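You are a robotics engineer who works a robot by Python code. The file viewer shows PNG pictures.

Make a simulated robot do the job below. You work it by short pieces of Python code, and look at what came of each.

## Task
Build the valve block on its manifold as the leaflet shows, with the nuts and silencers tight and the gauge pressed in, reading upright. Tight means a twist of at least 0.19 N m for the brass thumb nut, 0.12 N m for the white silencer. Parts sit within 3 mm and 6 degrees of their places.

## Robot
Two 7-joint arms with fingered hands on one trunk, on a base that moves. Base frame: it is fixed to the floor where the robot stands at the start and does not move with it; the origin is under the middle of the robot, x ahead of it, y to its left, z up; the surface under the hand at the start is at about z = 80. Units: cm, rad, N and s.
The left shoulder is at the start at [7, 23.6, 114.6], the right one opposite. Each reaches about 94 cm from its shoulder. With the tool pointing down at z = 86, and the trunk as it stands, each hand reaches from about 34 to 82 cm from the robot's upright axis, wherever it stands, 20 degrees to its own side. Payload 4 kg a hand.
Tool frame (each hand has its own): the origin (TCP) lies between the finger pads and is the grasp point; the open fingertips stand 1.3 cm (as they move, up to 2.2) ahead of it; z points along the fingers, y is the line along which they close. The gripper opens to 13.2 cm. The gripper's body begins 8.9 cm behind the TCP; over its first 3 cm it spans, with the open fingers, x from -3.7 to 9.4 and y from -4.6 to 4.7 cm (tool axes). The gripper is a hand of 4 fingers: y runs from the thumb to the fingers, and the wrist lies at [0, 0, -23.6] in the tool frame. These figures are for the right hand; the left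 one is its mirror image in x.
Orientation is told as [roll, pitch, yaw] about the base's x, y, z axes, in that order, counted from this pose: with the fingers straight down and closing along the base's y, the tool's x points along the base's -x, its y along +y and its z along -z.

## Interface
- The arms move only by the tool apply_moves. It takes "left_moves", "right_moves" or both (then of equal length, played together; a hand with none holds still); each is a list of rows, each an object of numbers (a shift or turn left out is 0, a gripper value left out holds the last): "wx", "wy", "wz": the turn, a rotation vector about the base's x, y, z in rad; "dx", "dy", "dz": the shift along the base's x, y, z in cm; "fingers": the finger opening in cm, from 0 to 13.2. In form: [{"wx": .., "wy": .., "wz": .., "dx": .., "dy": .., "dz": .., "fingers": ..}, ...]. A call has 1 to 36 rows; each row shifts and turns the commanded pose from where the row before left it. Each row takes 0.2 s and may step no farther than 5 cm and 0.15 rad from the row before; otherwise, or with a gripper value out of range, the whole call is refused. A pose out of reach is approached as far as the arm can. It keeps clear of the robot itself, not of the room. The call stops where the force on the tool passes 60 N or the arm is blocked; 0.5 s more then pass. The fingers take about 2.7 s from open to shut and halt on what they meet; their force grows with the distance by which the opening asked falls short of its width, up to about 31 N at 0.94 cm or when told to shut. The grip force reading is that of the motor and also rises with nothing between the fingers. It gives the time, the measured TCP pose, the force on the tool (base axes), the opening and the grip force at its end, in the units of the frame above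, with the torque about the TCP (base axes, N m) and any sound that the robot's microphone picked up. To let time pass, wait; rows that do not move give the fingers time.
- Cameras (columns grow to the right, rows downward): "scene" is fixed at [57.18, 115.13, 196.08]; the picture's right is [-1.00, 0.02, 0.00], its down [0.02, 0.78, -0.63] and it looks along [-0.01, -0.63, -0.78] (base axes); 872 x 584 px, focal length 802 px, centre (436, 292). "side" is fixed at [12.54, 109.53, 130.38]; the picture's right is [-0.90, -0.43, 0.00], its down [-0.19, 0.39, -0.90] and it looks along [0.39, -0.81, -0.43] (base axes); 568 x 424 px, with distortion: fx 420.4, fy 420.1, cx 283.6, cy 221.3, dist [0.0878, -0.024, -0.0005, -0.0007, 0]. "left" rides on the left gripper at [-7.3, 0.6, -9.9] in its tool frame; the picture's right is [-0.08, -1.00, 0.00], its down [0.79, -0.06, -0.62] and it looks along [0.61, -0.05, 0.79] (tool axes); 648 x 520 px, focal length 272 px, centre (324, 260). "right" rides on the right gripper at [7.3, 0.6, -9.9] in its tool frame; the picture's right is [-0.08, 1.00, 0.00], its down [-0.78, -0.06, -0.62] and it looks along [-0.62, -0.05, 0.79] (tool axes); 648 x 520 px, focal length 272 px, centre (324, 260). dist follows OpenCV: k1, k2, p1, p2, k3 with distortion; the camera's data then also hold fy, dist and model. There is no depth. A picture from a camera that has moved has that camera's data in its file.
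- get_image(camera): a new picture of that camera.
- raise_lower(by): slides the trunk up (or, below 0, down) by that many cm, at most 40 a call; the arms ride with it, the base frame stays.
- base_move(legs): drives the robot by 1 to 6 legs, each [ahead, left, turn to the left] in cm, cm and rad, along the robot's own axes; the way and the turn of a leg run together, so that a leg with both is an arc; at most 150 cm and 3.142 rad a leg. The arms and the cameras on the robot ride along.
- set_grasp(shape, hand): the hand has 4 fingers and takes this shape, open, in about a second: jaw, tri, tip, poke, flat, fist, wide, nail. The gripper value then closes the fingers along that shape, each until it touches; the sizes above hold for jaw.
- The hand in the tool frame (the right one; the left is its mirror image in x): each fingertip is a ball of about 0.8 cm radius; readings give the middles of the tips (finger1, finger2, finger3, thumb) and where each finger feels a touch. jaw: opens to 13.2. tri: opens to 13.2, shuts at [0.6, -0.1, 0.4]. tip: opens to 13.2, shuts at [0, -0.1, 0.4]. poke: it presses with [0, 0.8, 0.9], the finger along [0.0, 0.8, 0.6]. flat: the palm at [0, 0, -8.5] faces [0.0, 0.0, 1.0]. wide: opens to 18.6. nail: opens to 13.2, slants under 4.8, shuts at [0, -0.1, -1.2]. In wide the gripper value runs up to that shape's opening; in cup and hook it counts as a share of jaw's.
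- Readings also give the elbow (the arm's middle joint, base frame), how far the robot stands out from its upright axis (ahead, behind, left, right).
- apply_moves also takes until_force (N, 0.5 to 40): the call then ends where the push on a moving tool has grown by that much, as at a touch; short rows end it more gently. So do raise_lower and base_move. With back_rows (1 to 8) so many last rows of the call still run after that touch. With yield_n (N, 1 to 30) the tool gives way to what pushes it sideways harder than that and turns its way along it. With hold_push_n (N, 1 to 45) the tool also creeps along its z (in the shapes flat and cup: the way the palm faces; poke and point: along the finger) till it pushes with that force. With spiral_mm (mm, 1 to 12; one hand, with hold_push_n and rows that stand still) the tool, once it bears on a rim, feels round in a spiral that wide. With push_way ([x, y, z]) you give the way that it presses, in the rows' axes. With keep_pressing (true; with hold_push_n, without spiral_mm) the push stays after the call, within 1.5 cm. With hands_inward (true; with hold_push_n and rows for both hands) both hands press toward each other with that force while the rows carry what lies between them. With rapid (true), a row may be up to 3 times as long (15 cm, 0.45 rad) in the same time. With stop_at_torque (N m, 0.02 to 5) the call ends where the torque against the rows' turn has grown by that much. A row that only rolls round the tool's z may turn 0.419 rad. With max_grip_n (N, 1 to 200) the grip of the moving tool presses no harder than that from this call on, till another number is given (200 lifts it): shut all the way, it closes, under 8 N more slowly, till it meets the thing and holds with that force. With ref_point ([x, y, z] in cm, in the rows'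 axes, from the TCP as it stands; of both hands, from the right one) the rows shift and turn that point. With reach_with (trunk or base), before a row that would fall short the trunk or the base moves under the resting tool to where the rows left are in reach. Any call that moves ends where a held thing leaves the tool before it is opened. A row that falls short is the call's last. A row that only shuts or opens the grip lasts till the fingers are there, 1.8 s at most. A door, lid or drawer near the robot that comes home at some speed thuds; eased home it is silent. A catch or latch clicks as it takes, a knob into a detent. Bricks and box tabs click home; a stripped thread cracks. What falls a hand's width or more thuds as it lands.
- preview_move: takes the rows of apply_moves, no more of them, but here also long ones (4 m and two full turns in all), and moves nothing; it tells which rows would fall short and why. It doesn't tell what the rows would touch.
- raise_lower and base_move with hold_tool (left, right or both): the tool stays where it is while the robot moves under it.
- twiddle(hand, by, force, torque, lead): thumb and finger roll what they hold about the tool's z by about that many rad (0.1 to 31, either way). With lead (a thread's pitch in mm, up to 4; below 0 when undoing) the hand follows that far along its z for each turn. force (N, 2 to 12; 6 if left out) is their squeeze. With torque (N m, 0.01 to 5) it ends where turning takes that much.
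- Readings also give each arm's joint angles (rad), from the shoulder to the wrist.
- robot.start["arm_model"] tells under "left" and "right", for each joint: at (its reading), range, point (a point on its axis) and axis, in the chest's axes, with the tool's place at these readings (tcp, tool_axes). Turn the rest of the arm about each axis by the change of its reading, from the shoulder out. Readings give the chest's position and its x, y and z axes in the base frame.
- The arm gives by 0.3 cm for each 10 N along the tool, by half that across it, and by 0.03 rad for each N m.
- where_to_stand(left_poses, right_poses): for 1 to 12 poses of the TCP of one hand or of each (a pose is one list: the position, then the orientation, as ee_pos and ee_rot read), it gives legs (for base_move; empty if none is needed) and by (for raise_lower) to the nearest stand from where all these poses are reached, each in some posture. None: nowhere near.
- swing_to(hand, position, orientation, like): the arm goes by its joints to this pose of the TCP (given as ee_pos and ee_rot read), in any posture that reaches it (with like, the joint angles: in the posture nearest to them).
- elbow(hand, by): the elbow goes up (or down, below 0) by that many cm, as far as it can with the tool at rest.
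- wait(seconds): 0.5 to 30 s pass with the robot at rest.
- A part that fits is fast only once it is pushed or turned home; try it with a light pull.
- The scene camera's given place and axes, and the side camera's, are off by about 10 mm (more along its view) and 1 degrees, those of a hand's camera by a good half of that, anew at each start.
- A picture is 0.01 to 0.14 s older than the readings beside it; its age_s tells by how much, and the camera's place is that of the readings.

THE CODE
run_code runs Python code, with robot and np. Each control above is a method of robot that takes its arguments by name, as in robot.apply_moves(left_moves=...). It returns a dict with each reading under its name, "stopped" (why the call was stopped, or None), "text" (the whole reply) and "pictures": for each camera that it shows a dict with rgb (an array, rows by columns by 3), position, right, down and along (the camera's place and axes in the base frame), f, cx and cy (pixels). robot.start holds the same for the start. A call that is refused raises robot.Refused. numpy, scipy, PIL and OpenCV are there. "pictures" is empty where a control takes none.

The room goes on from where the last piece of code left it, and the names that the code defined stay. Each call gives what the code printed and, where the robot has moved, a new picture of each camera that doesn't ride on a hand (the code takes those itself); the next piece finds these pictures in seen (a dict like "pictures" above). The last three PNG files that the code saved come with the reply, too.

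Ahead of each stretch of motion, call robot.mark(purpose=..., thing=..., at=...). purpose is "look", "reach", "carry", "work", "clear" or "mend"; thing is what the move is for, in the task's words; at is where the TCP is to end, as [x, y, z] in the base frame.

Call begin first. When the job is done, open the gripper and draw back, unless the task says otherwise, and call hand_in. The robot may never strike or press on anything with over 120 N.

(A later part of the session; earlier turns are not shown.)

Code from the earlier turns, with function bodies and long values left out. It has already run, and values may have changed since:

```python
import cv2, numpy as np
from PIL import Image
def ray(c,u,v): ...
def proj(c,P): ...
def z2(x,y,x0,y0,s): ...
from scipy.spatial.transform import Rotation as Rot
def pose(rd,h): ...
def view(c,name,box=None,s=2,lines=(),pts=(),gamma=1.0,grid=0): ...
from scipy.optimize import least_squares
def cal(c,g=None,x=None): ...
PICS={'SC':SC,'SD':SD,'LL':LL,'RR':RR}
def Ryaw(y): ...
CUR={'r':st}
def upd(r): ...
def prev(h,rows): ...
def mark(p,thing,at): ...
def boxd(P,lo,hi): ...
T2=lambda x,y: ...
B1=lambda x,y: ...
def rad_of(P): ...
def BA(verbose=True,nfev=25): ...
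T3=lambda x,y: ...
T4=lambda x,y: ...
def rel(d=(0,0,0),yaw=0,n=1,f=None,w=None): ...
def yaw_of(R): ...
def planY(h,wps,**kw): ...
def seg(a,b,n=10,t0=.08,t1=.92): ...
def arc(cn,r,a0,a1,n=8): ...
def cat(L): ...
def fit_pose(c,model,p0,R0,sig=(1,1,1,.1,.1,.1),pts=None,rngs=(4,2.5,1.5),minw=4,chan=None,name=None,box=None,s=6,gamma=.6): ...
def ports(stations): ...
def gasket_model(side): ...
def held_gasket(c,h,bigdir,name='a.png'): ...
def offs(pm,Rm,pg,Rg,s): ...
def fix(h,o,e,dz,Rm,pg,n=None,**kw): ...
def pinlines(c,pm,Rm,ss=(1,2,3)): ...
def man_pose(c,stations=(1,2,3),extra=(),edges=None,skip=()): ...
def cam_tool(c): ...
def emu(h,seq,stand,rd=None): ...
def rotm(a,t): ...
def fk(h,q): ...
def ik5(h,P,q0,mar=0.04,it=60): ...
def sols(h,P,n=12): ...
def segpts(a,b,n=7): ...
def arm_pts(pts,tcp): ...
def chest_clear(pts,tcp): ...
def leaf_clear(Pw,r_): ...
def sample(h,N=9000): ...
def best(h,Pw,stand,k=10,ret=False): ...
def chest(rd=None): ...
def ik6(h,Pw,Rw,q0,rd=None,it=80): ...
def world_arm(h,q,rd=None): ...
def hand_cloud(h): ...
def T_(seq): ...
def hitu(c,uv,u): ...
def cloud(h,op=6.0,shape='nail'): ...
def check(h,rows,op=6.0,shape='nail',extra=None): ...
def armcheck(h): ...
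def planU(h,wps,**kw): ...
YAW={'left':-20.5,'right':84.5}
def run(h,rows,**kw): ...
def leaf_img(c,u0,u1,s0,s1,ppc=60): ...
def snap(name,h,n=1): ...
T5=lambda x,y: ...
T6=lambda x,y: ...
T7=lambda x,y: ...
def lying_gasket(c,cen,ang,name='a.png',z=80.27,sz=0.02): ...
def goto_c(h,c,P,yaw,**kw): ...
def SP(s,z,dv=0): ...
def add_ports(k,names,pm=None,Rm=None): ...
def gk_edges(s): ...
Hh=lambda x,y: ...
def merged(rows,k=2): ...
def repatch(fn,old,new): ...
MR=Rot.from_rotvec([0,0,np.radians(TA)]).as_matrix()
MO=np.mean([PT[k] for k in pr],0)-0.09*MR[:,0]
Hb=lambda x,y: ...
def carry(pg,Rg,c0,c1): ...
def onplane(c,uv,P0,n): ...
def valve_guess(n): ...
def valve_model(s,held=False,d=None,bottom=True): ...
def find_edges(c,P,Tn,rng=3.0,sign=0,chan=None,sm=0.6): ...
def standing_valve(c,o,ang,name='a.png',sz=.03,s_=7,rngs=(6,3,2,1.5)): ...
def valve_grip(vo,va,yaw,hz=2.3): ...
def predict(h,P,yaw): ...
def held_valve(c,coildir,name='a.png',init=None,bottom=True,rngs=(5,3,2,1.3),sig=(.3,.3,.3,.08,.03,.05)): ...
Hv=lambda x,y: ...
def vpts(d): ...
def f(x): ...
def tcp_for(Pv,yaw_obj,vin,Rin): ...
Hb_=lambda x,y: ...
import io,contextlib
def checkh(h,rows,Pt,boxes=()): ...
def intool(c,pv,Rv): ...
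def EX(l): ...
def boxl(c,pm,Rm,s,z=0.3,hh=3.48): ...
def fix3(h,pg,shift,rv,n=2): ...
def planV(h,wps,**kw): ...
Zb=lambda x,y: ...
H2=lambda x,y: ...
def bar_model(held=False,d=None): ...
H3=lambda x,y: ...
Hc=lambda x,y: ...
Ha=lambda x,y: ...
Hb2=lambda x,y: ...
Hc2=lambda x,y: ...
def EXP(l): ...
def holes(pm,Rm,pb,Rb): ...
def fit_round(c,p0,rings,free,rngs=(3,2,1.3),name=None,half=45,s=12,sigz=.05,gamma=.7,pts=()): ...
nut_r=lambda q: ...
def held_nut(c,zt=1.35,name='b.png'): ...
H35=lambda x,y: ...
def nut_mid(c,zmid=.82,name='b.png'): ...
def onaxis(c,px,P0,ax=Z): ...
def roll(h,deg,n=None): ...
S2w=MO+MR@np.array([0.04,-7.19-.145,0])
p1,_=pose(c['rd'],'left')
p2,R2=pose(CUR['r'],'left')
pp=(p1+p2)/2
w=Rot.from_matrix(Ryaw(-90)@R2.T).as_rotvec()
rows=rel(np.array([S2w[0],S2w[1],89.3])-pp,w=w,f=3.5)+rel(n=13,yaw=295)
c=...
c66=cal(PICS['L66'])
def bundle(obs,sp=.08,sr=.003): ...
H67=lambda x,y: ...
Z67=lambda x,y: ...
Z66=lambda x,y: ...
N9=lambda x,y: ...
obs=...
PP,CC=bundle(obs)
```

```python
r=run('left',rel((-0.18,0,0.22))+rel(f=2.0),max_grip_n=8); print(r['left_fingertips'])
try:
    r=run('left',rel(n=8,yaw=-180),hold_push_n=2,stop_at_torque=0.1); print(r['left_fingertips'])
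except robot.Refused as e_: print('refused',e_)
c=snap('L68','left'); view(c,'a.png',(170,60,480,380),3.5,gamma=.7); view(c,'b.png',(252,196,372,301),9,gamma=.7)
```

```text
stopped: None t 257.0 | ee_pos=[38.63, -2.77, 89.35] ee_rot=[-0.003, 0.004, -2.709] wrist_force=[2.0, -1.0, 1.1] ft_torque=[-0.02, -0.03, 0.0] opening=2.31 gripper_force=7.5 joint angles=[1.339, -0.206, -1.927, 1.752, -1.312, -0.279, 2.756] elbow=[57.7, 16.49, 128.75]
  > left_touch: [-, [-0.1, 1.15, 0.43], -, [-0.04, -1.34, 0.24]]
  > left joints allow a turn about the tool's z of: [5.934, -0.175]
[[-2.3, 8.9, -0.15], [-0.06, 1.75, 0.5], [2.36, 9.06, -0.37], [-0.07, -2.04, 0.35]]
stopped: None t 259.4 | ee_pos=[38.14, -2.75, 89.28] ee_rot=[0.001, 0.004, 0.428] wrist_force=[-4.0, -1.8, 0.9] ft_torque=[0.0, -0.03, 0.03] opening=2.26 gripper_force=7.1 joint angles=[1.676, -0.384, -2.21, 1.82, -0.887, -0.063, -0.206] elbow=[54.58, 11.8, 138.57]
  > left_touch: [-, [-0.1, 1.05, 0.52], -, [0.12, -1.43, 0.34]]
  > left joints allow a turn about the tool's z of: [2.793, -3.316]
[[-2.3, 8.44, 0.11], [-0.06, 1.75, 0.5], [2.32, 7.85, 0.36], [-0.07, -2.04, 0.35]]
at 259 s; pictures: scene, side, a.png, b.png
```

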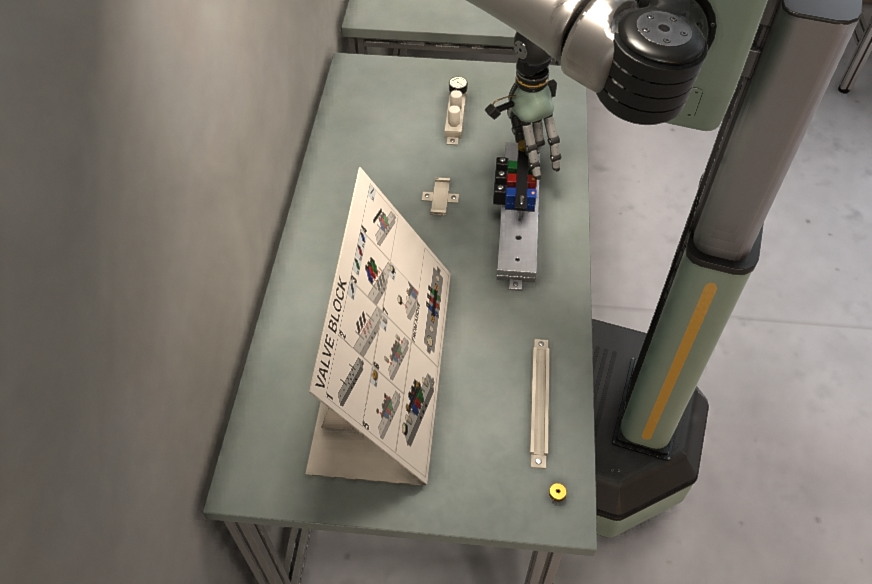

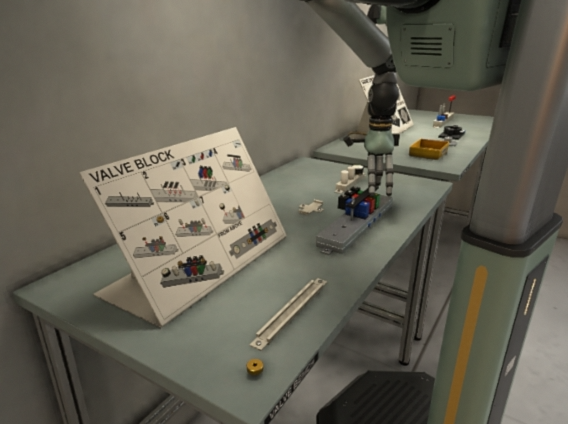

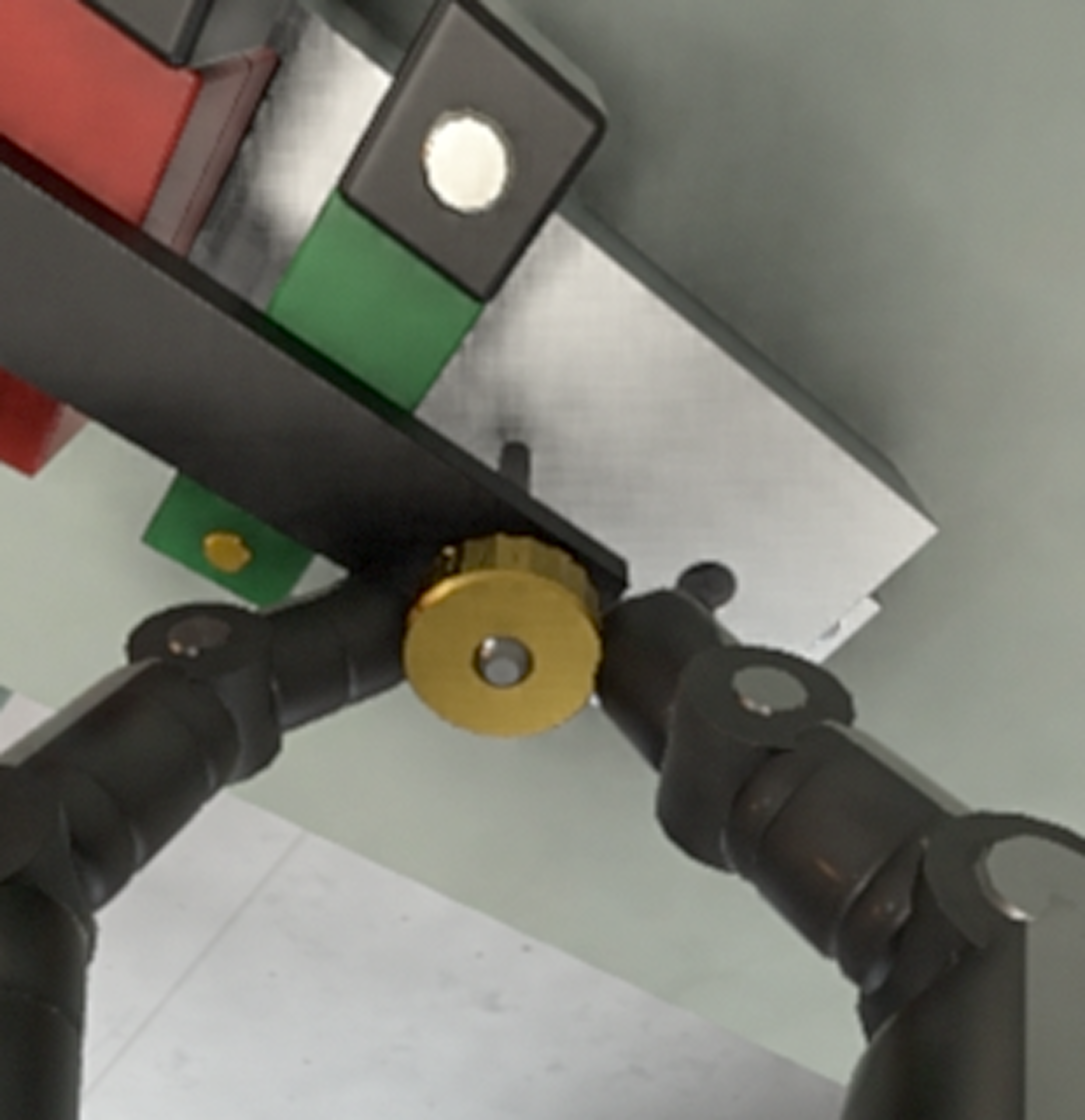

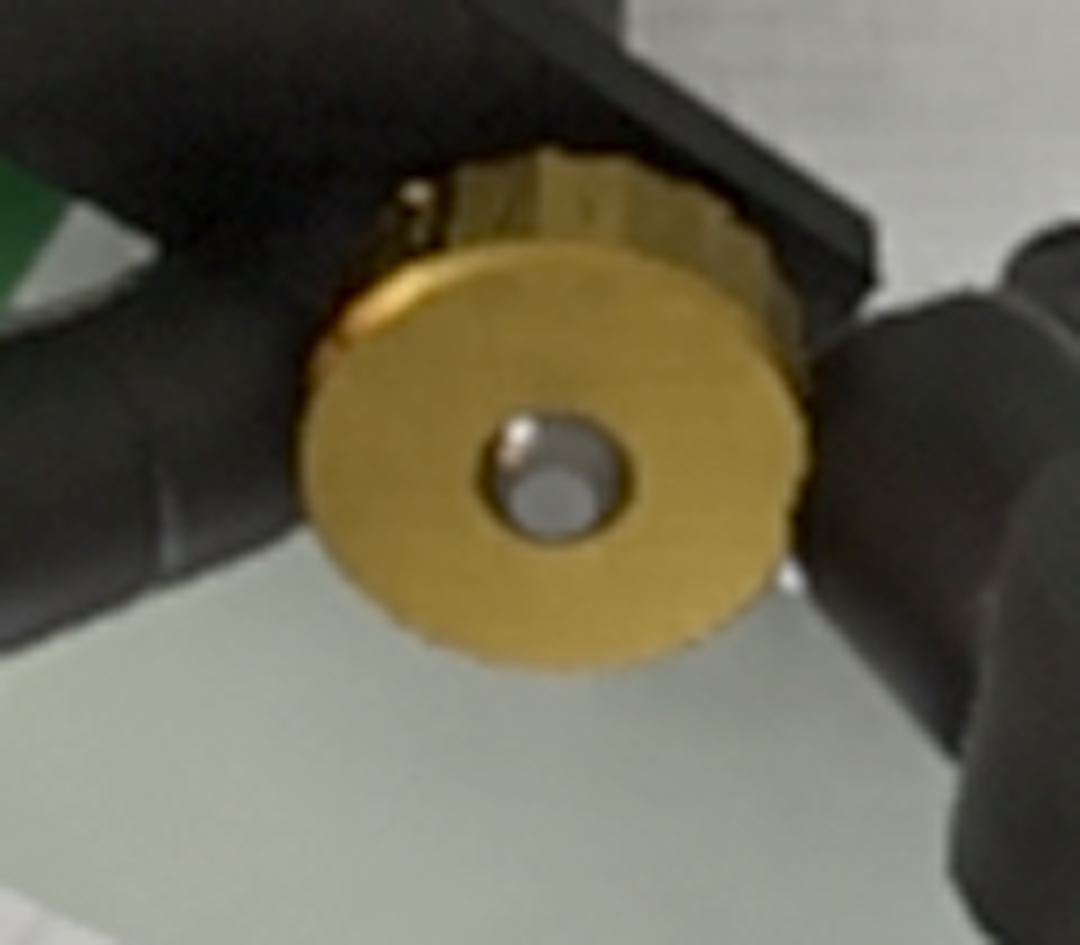

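```python
def protr(c,name=None):
    p,R=pose(c['rd'],c['g']); return view(c,name,(275,215,350,280),7,gamma=.7)
def stroke(h,deg=180,shift=(0,0,0),tq=0.1,fo=3.4,fc=2.0,grip=8,back=None):
    back=deg if back is None else back; n=int(np.ceil(np.radians(back)/.41))
    r=_run_quiet(h,rel(shift,f=fo)+(rel(n=n,yaw=back) if n else [])+rel(f=fc),max_grip_n=grip); a=r
    n=int(np.ceil(np.radians(deg)/.41))
    r=_run_quiet(h,rel(n=n,yaw=-deg),stop_at_torque=tq)
    print('t',r['t'],'grip at',a[h+'_ee_pos'],a[h+'_wrist_force'],a[h+'_opening'],'| end',r[h+'_ee_pos'],'yaw',round(YAW[h]),r[h+'_wrist_force'],r[h+'_ft_torque'],r[h+'_opening'],r['stopped'],[v for k,v in r.items() if 'sound' in k or 'heard' in k]); return r
def _run_quiet(h,rows,**kw):
    with contextlib.redirect_stdout(io.StringIO()): r=run(h,rows,**kw)
    return r
ims=[]
for k in range(3):
    r=stroke('left',shift=(-0.1,0,0.03) if k==0 else (0,0,0)); c=snap('L69_%d'%k,'left'); ims.append(protr(c))
    if r['stopped']: break
Image.fromarray(np.hstack(ims)).save('a.png'); print(r['text'])
```

```text
t 265.8 grip at [38.52, -2.91, 89.27] [3.8, -0.2, -0.8] 2.11 | end [38.12, -2.8, 89.23] yaw 25 [1.6, -2.3, -0.5] [-0.04, 0.01, 0.01] 2.19 None []
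t 272.2 grip at [38.17, -2.99, 89.17] [1.4, -2.0, 0.4] 2.38 | end [38.35, -2.89, 89.11] yaw 25 [4.5, 2.5, -0.6] [0.02, -0.04, 0.02] 2.26 None []
t 280.3 grip at [38.07, -2.88, 89.18] [0.4, -2.8, 0.5] 2.29 | end [38.43, -2.8, 89.3] yaw 25 [3.9, 3.1, 0.3] [0.03, -0.02, 0.03] 2.15 None []
t: 280.3
left_ee_pos: [38.43, -2.8, 89.3]
left_ee_rot: [-0.003, -0.004, 0.432]
left_wrist_force: [3.9, 3.1, 0.3]
left_ft_torque: [0.03, -0.02, 0.03]
left_opening: 2.15
left_gripper_force: 5.4
left_shape: tip
left_fingertips: [[-2.29, 7.8, 0.37], [0.01, 1.75, 0.48], [2.29, 8.91, -0.18], [0.0, -2.03, 0.3]]
left_touch: [-, [-0.01, 1.22, 0.47], -, [0.12, -1.32, 0.32]]
left_joint angles: [1.466, -0.262, -2.033, 1.787, -1.166, -0.195, -0.319]
left_elbow: [57.2, 14.76, 132.11]
right_ee_pos: [47.49, -30.64, 119.92]
right_ee_rot: [-0.007, 0.003, 1.475]
right_wrist_force: [0.0, -0.3, -1.2]
right_ft_torque: [0.01, 0.01, -0.03]
right_opening: 6.59
right_gripper_force: 0.0
right_shape: nail
right_fingertips: [[2.27, 10.33, -1.18], [-0.06, 4.1, 0.08], [-2.27, 10.29, -1.19], [0.02, -4.3, 0.06]]
right_joint angles: [2.513, 0.935, -2.351, 2.012, -1.384, 0.463, -0.922]
right_elbow: [19.1, -36.92, 153.91]
left joints allow a turn about the tool's z of: [2.793, -3.316]
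trunk travel left (down, up): [-85.0, 9.0]
robot x, y, heading: [16.35, 17.07, -0.362]
stands out: [54.3, 28.8, 30.4, 58.8]
chest position: [16.29, 17.14, 136.99]
chest axes: [[0.9366, -0.3503, -0.0035], [0.3503, 0.9367, 0.0015], [0.0028, -0.0026, 1.0]]
at 280 s; pictures: scene, side, a.png
```

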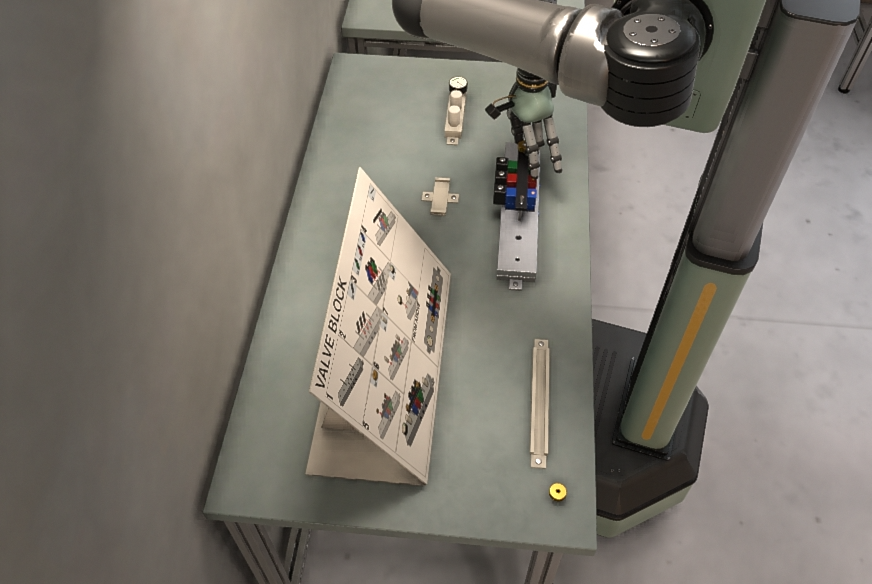

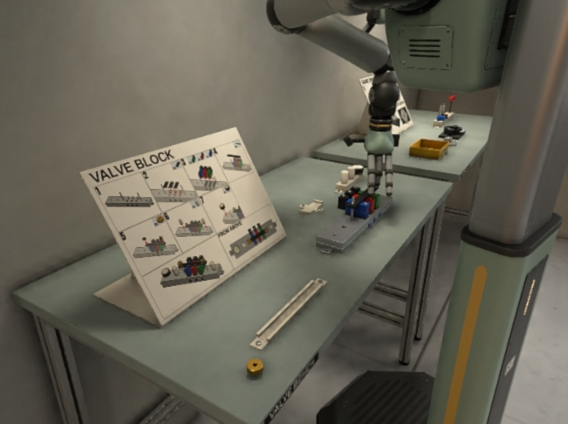

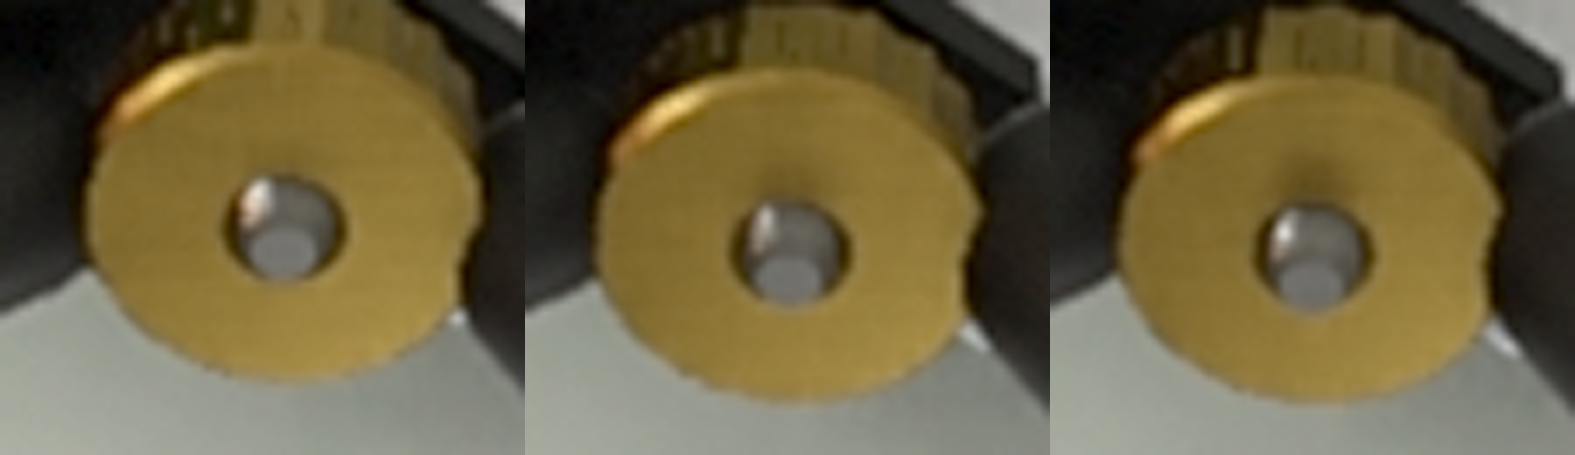

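```python
ims=[]; sh=np.array([0.17,0.04,0.0])
for k in range(3):
    r=stroke('left',shift=sh,fc=1.7,tq=0.08); c=snap('L70_%d'%k,'left'); ims.append(protr(c))
    F=np.array(r['left_wrist_force']); sh=np.array([0.02*F[0],0.02*F[1],0])
    if r['stopped'] or r['left_opening']<1.9: break
Image.fromarray(np.hstack(ims)).save('a.png'); view(c,'b.png',(252,186,372,301),9,gamma=.6); print(r['left_touch'])
```

```text
t 285.8 grip at [38.21, -2.87, 89.14] [1.5, -1.8, 0.1] 2.09 | end [38.35, -2.73, 89.1] yaw 25 [2.3, 2.5, -0.8] [0.03, -0.02, 0.0] 2.07 None []
t 292.4 grip at [38.23, -2.85, 89.26] [-0.2, -0.8, 0.4] 2.26 | end [38.3, -2.65, 89.24] yaw 25 [2.2, -0.5, -0.5] [-0.01, -0.01, 0.03] 2.02 None []
t 298.8 grip at [38.27, -3.01, 89.22] [0.1, -1.5, -0.4] 2.34 | end [38.49, -2.78, 89.18] yaw 25 [1.4, 0.4, -0.2] [0.0, 0.01, 0.02] 2.27 None []
[None, [-0.17, 1.21, 0.57], None, [0.09, -1.25, 0.31]]
at 299 s; pictures: scene, side, a.png, b.png
```

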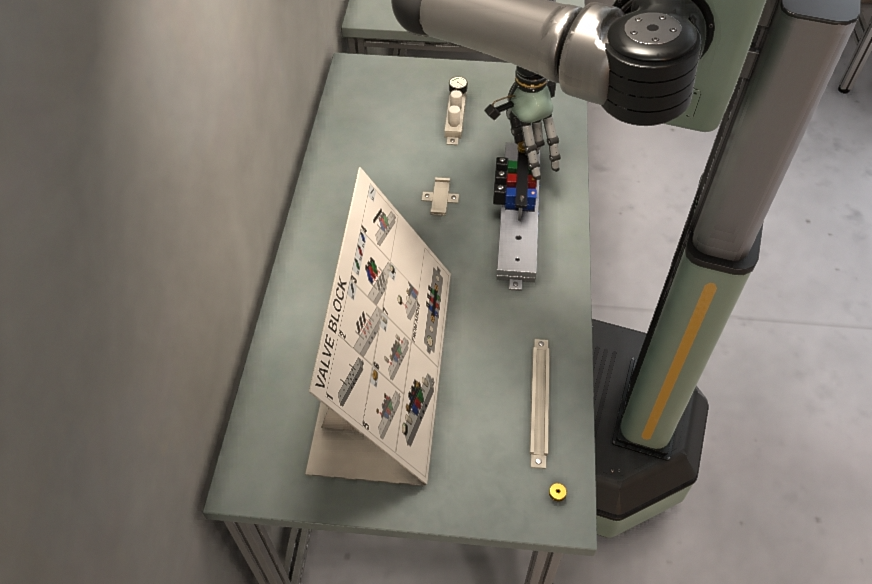

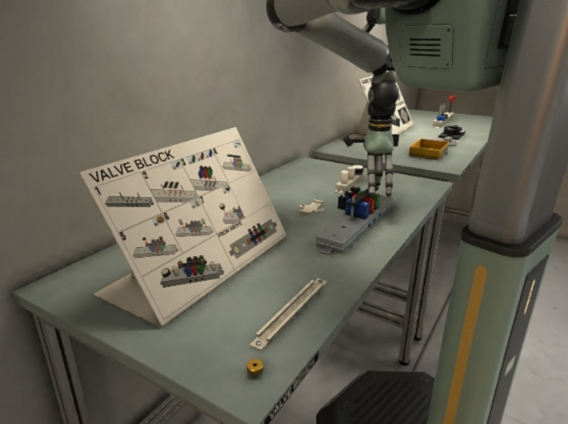

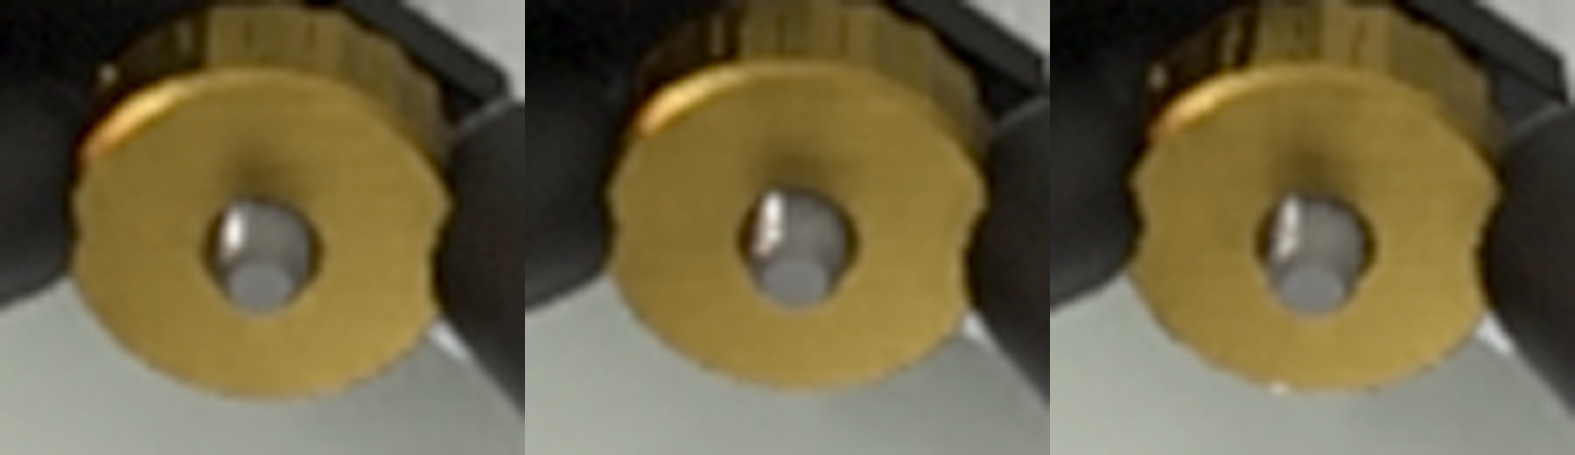

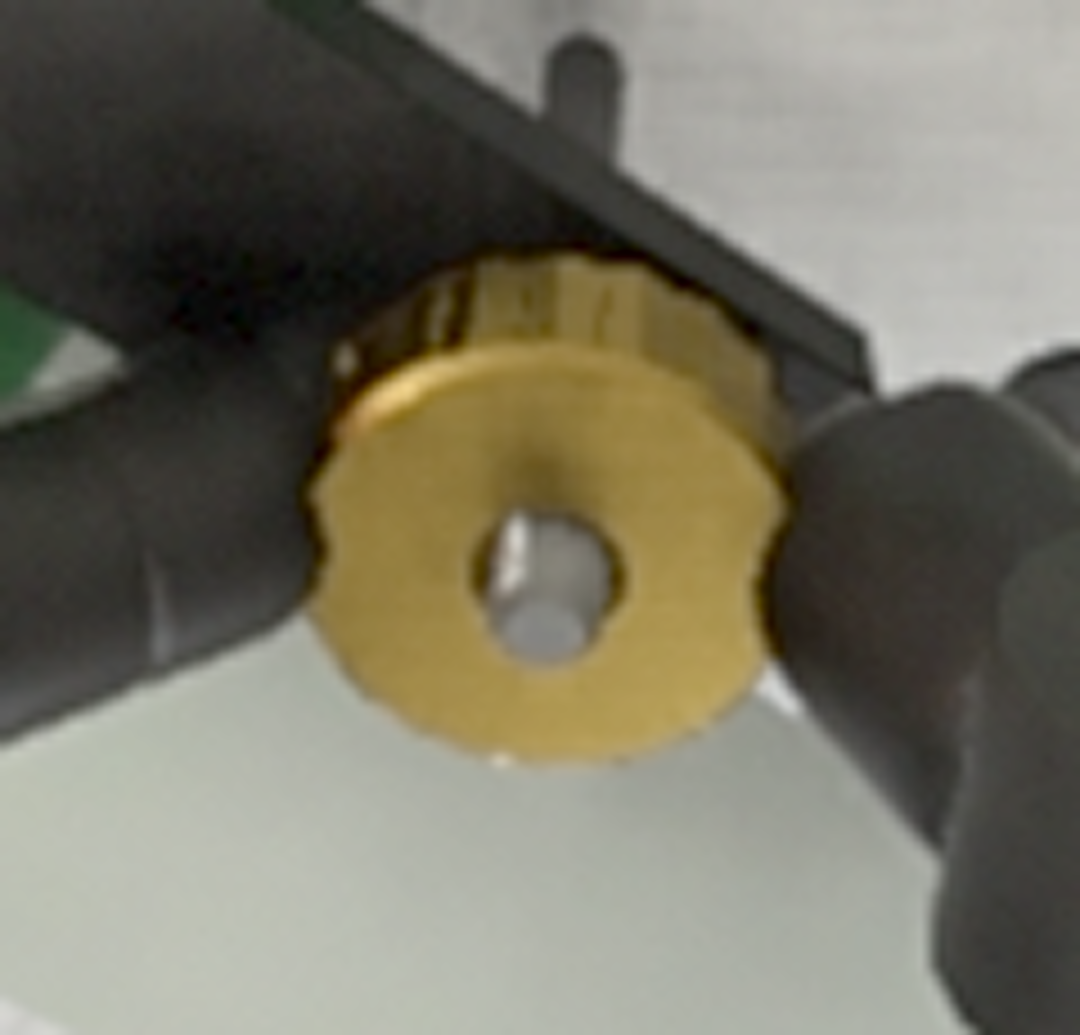

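```python
ims=[]; sh=np.array([0.04,0.0,0.0])
for k in range(3):
    r=stroke('left',shift=sh,fc=1.7,tq=0.07); c=snap('L71_%d'%k,'left'); ims.append(protr(c))
    F=np.array(r['left_wrist_force']); sh=np.array([0.02*F[0],0.02*F[1],0])
    if r['stopped'] or r['left_opening']<1.9 or abs(r['left_ft_torque'][2])>.06: break
Image.fromarray(np.hstack(ims)).save('a.png'); view(c,'b.png',(170,60,480,380),3.5,gamma=.6); print(r['left_touch'])
```

```text
t 305.3 grip at [38.35, -2.77, 89.24] [0.8, -1.5, -0.8] 2.17 | end [38.46, -2.83, 89.18] yaw 25 [1.8, -0.3, 0.5] [0.03, -0.02, 0.03] 2.08 None []
t 311.9 grip at [38.48, -2.81, 89.13] [0.5, -1.5, 0.3] 2.34 | end [38.31, -2.83, 89.31] yaw 25 [-2.9, -2.9, -0.1] [0.0, 0.0, 0.07] 2.13 None []
[None, [-0.07, 1.21, 0.47], None, [0.16, -1.3, 0.37]]
at 312 s; pictures: scene, side, a.png, b.png
```

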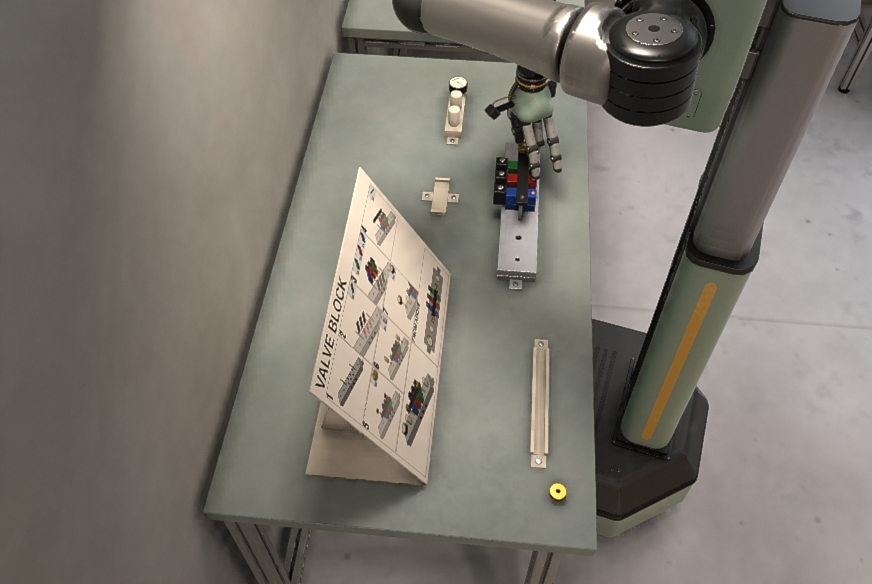

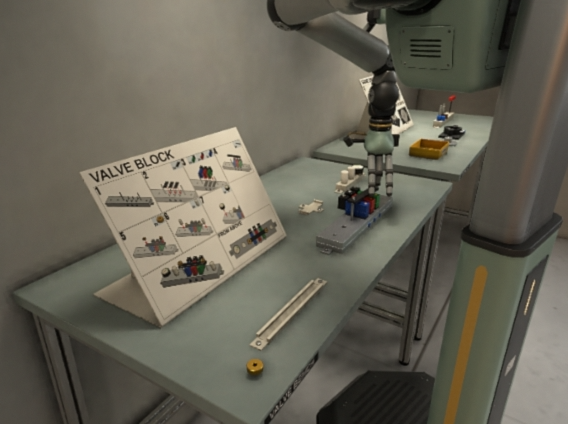

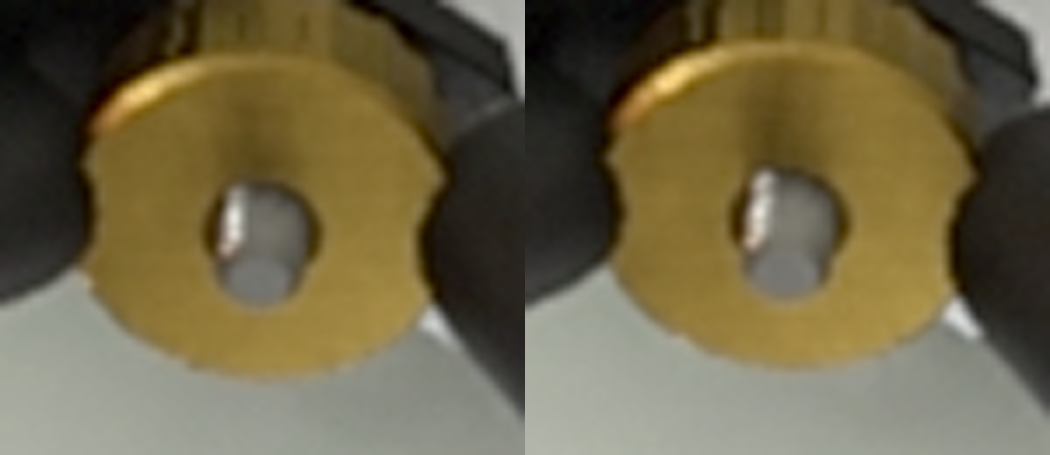

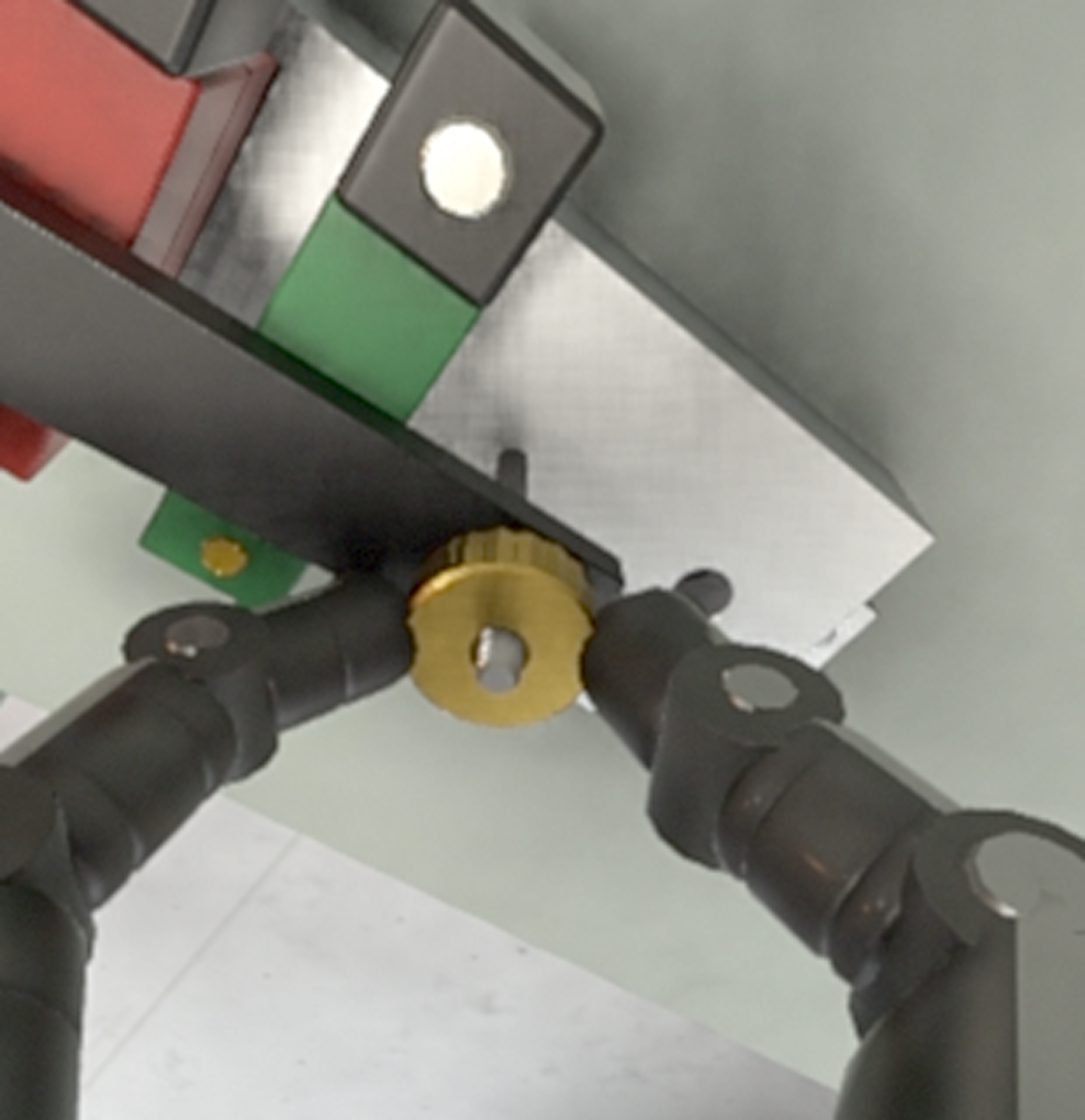

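```python
view(seen['side'],'a.png',(335,170,395,225),16,gamma=.6)
view(seen['scene'],'b.png',(485,135,560,235),10,gamma=.6)
a=[view(cal(PICS[k]),None,(20,0,330,260),1.7,gamma=.6) for k in ('L70_1','L70_2','L71_0','L71_1')]
Image.fromarray(np.vstack([np.hstack(a[:2]),np.hstack(a[2:])])).save('c.png')
```

```text
at 312 s; pictures: a.png, b.png, c.png
```

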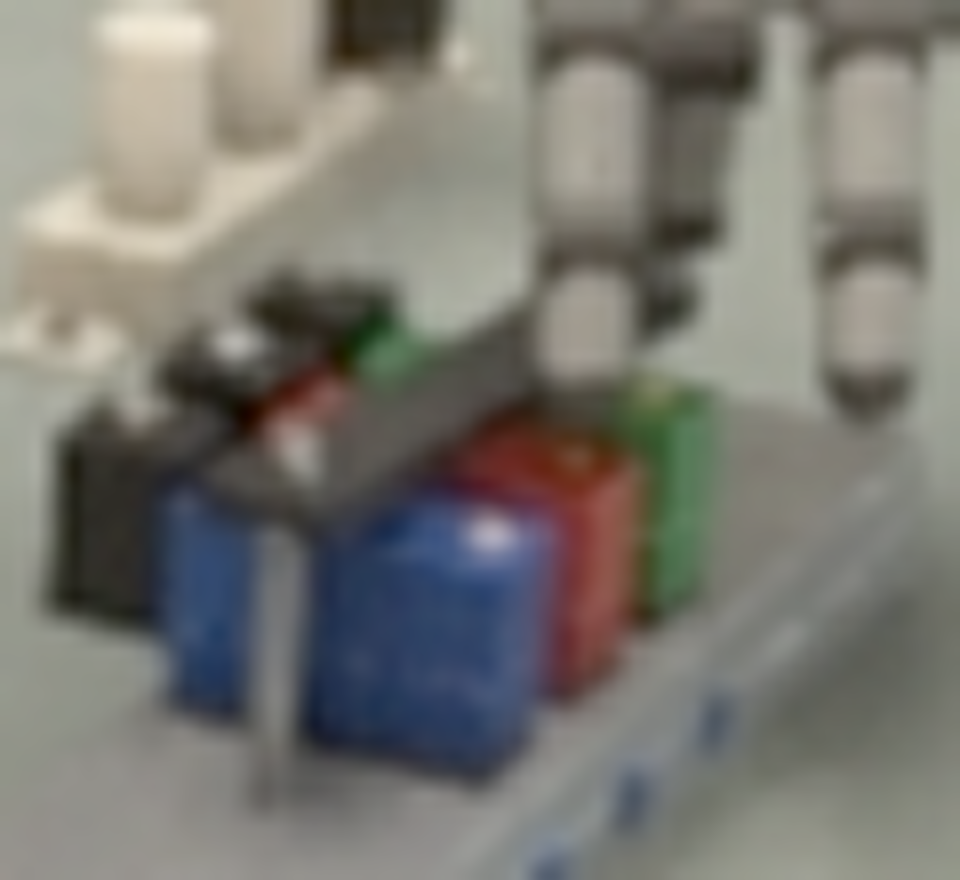

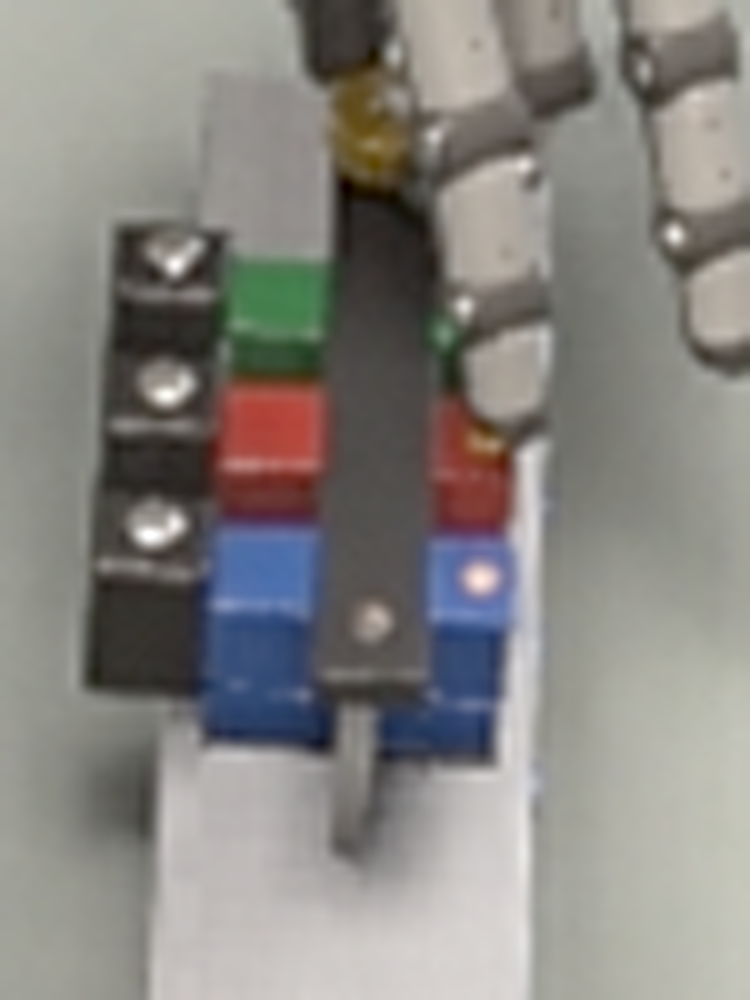

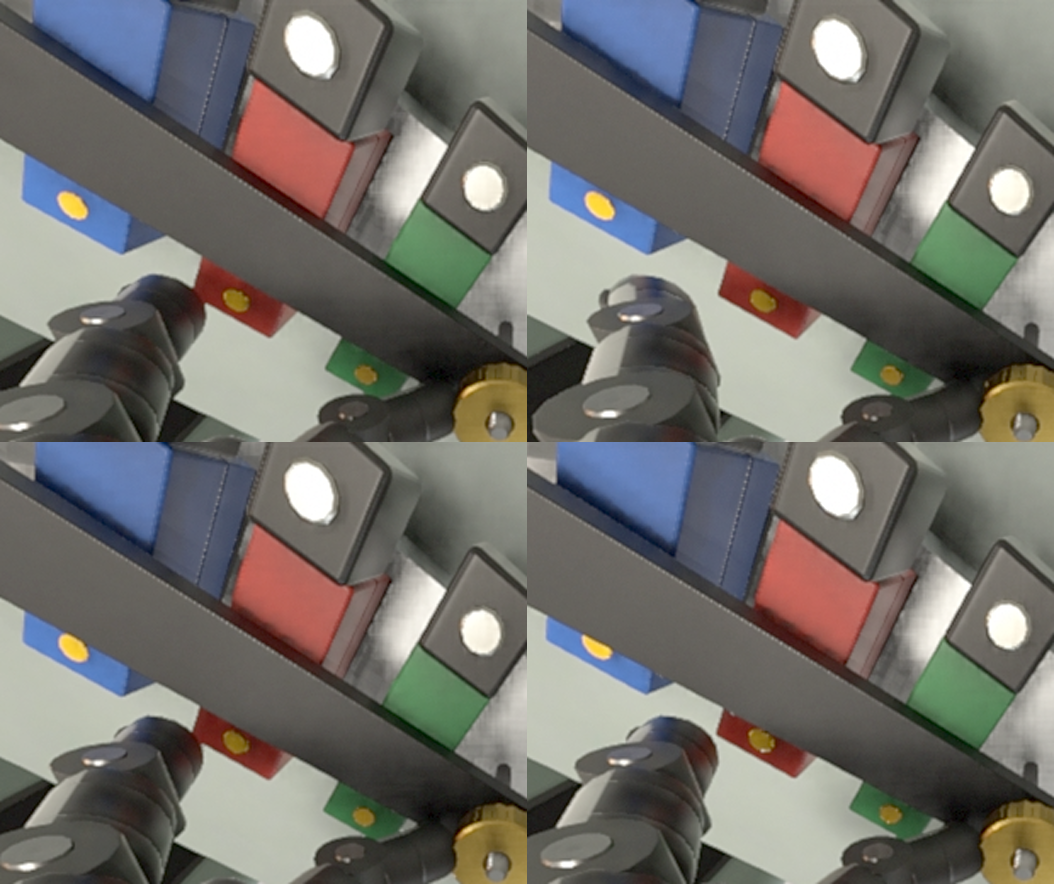

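```python
p,R=pose(CUR['r'],'left'); mark('mend','brass thumb nut',list(p))
r=run('left',rel(n=8,yaw=180))
r=run('left',rel((0,0,0),f=3.4)+rel(n=8,yaw=-180)+rel(f=1.7),max_grip_n=8)
c=snap('L72','left')
view(seen['side'],'a.png',(335,170,395,225),16,gamma=.6)
a=[view(cal(PICS[k]),None,(20,0,360,290),1.7,gamma=.6) for k in ('L70_1','L70_2','L71_0','L72')]
Image.fromarray(np.vstack([np.hstack(a[:2]),np.hstack(a[2:])])).save('c.png')
```

```text
stopped: None t 314.0 | ee_pos=[38.31, -2.82, 89.34] ee_rot=[-0.001, -0.007, -2.698] wrist_force=[-2.7, -1.4, -0.4] ft_torque=[-0.01, 0.03, -0.04] opening=2.13 gripper_force=7.4 joint angles=[1.363, -0.208, -1.948, 1.765, -1.274, -0.264, 2.773] elbow=[57.78, 16.54, 129.03]
  > left_touch: [-, [0.0, 1.34, 0.48], -, [-0.03, -1.18, 0.25]]
  > left joints allow a turn about the tool's z of: [5.934, -0.175]
stopped: None t 318.7 | ee_pos=[38.55, -2.67, 89.2] ee_rot=[0.004, -0.002, 0.435] wrist_force=[-1.4, 1.2, -0.6] ft_torque=[0.01, 0.03, 0.01] opening=2.18 gripper_force=7.8 joint angles=[1.47, -0.258, -2.03, 1.789, -1.169, -0.187, -0.316] elbow=[57.24, 14.64, 132.25]
  > left_touch: [-, [-0.01, 1.1, 0.5], -, [-0.03, -1.28, 0.32]]
  > left joints allow a turn about the tool's z of: [2.793, -3.316]
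at 319 s; pictures: scene, side, a.png, c.png
```

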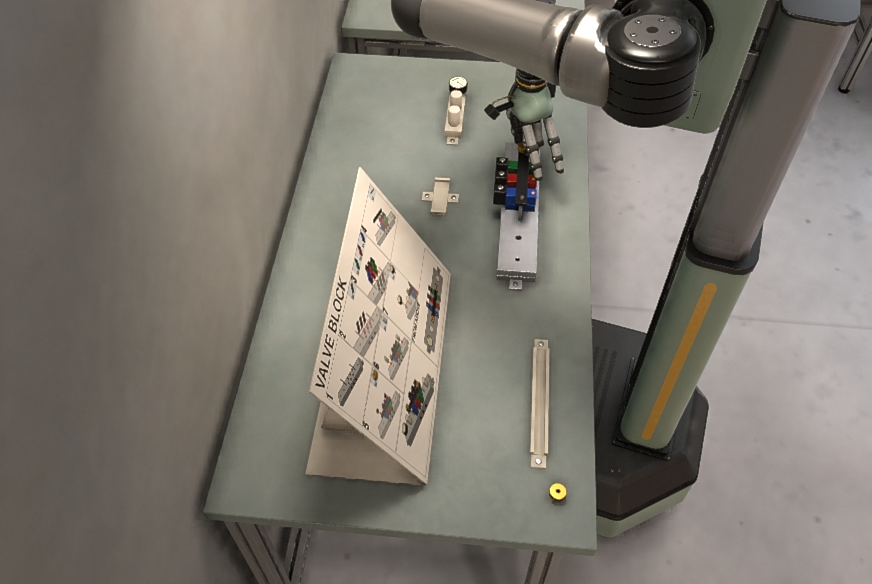

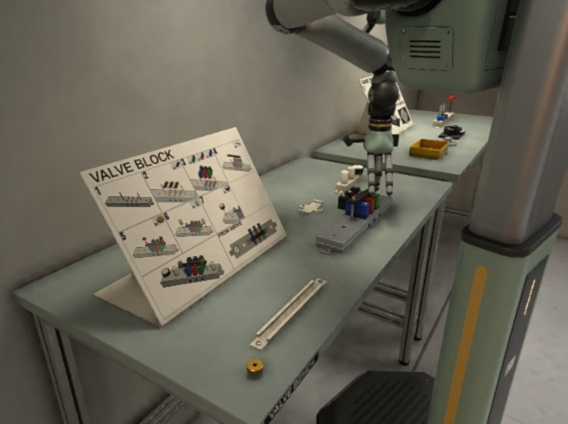

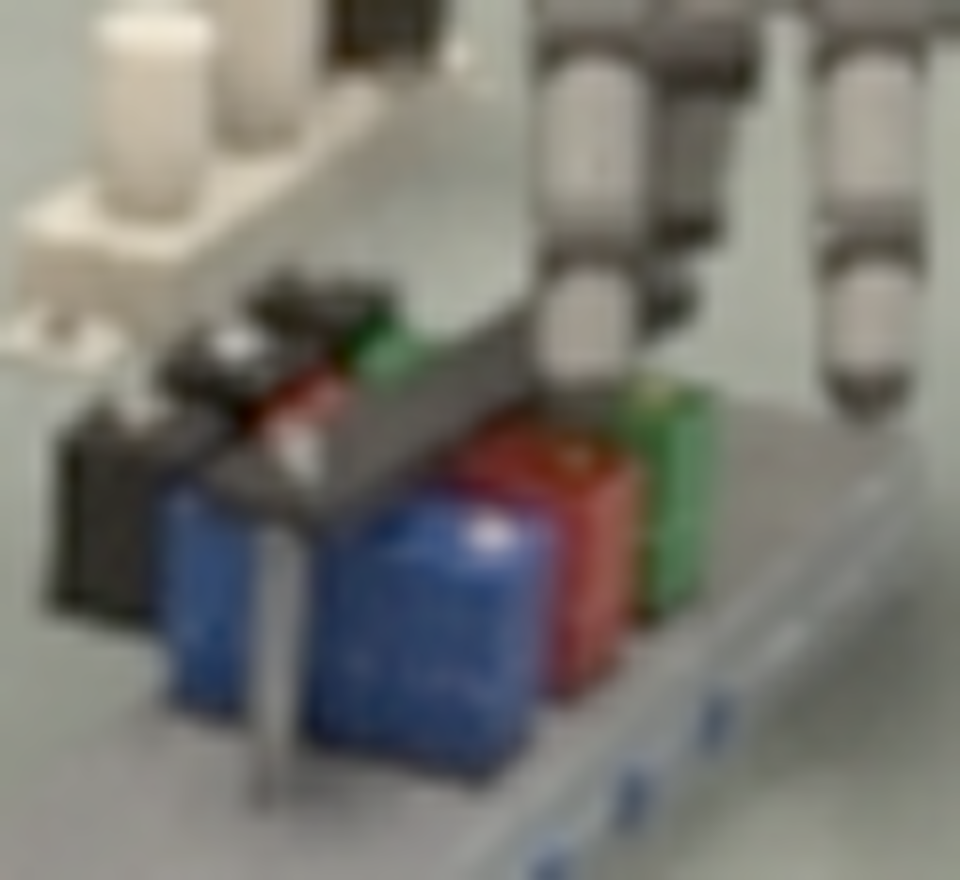

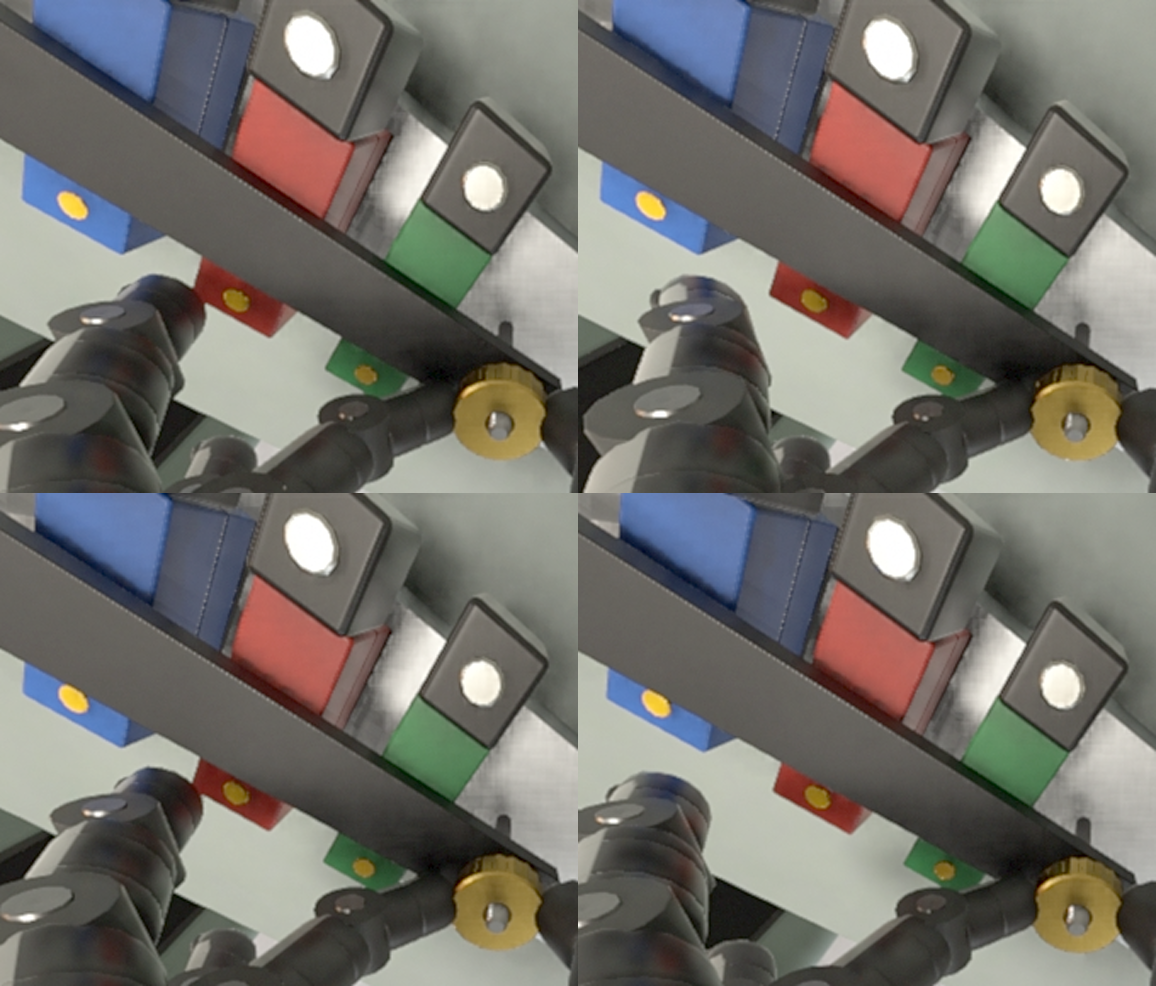

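```python
r=run('left',rel(n=8,yaw=180))
sd=robot.get_image(camera='side')['pictures']['side']; view(sd,'a.png',(335,170,395,225),16,gamma=.6)
c=snap('L73','left'); view(c,'b.png',(200,120,560,400),3,gamma=.6)
view(cal(PICS['L67']),'c.png',(200,120,560,400),3,gamma=.6)
```

```text
stopped: None t 320.8 | ee_pos=[38.4, -2.86, 89.33] ee_rot=[0.002, -0.004, -2.704] wrist_force=[-2.0, -1.7, 0.9] ft_torque=[-0.01, 0.04, -0.04] opening=2.12 gripper_force=7.9 joint angles=[1.337, -0.204, -1.927, 1.756, -1.306, -0.284, 2.759] elbow=[57.66, 16.79, 128.31]
  > left_touch: [-, [-0.03, 1.12, 0.5], -, [0.03, -1.31, 0.36]]
  > left joints allow a turn about the tool's z of: [5.934, -0.175]
at 321 s; pictures: scene, side, a.png, b.png, c.png
```

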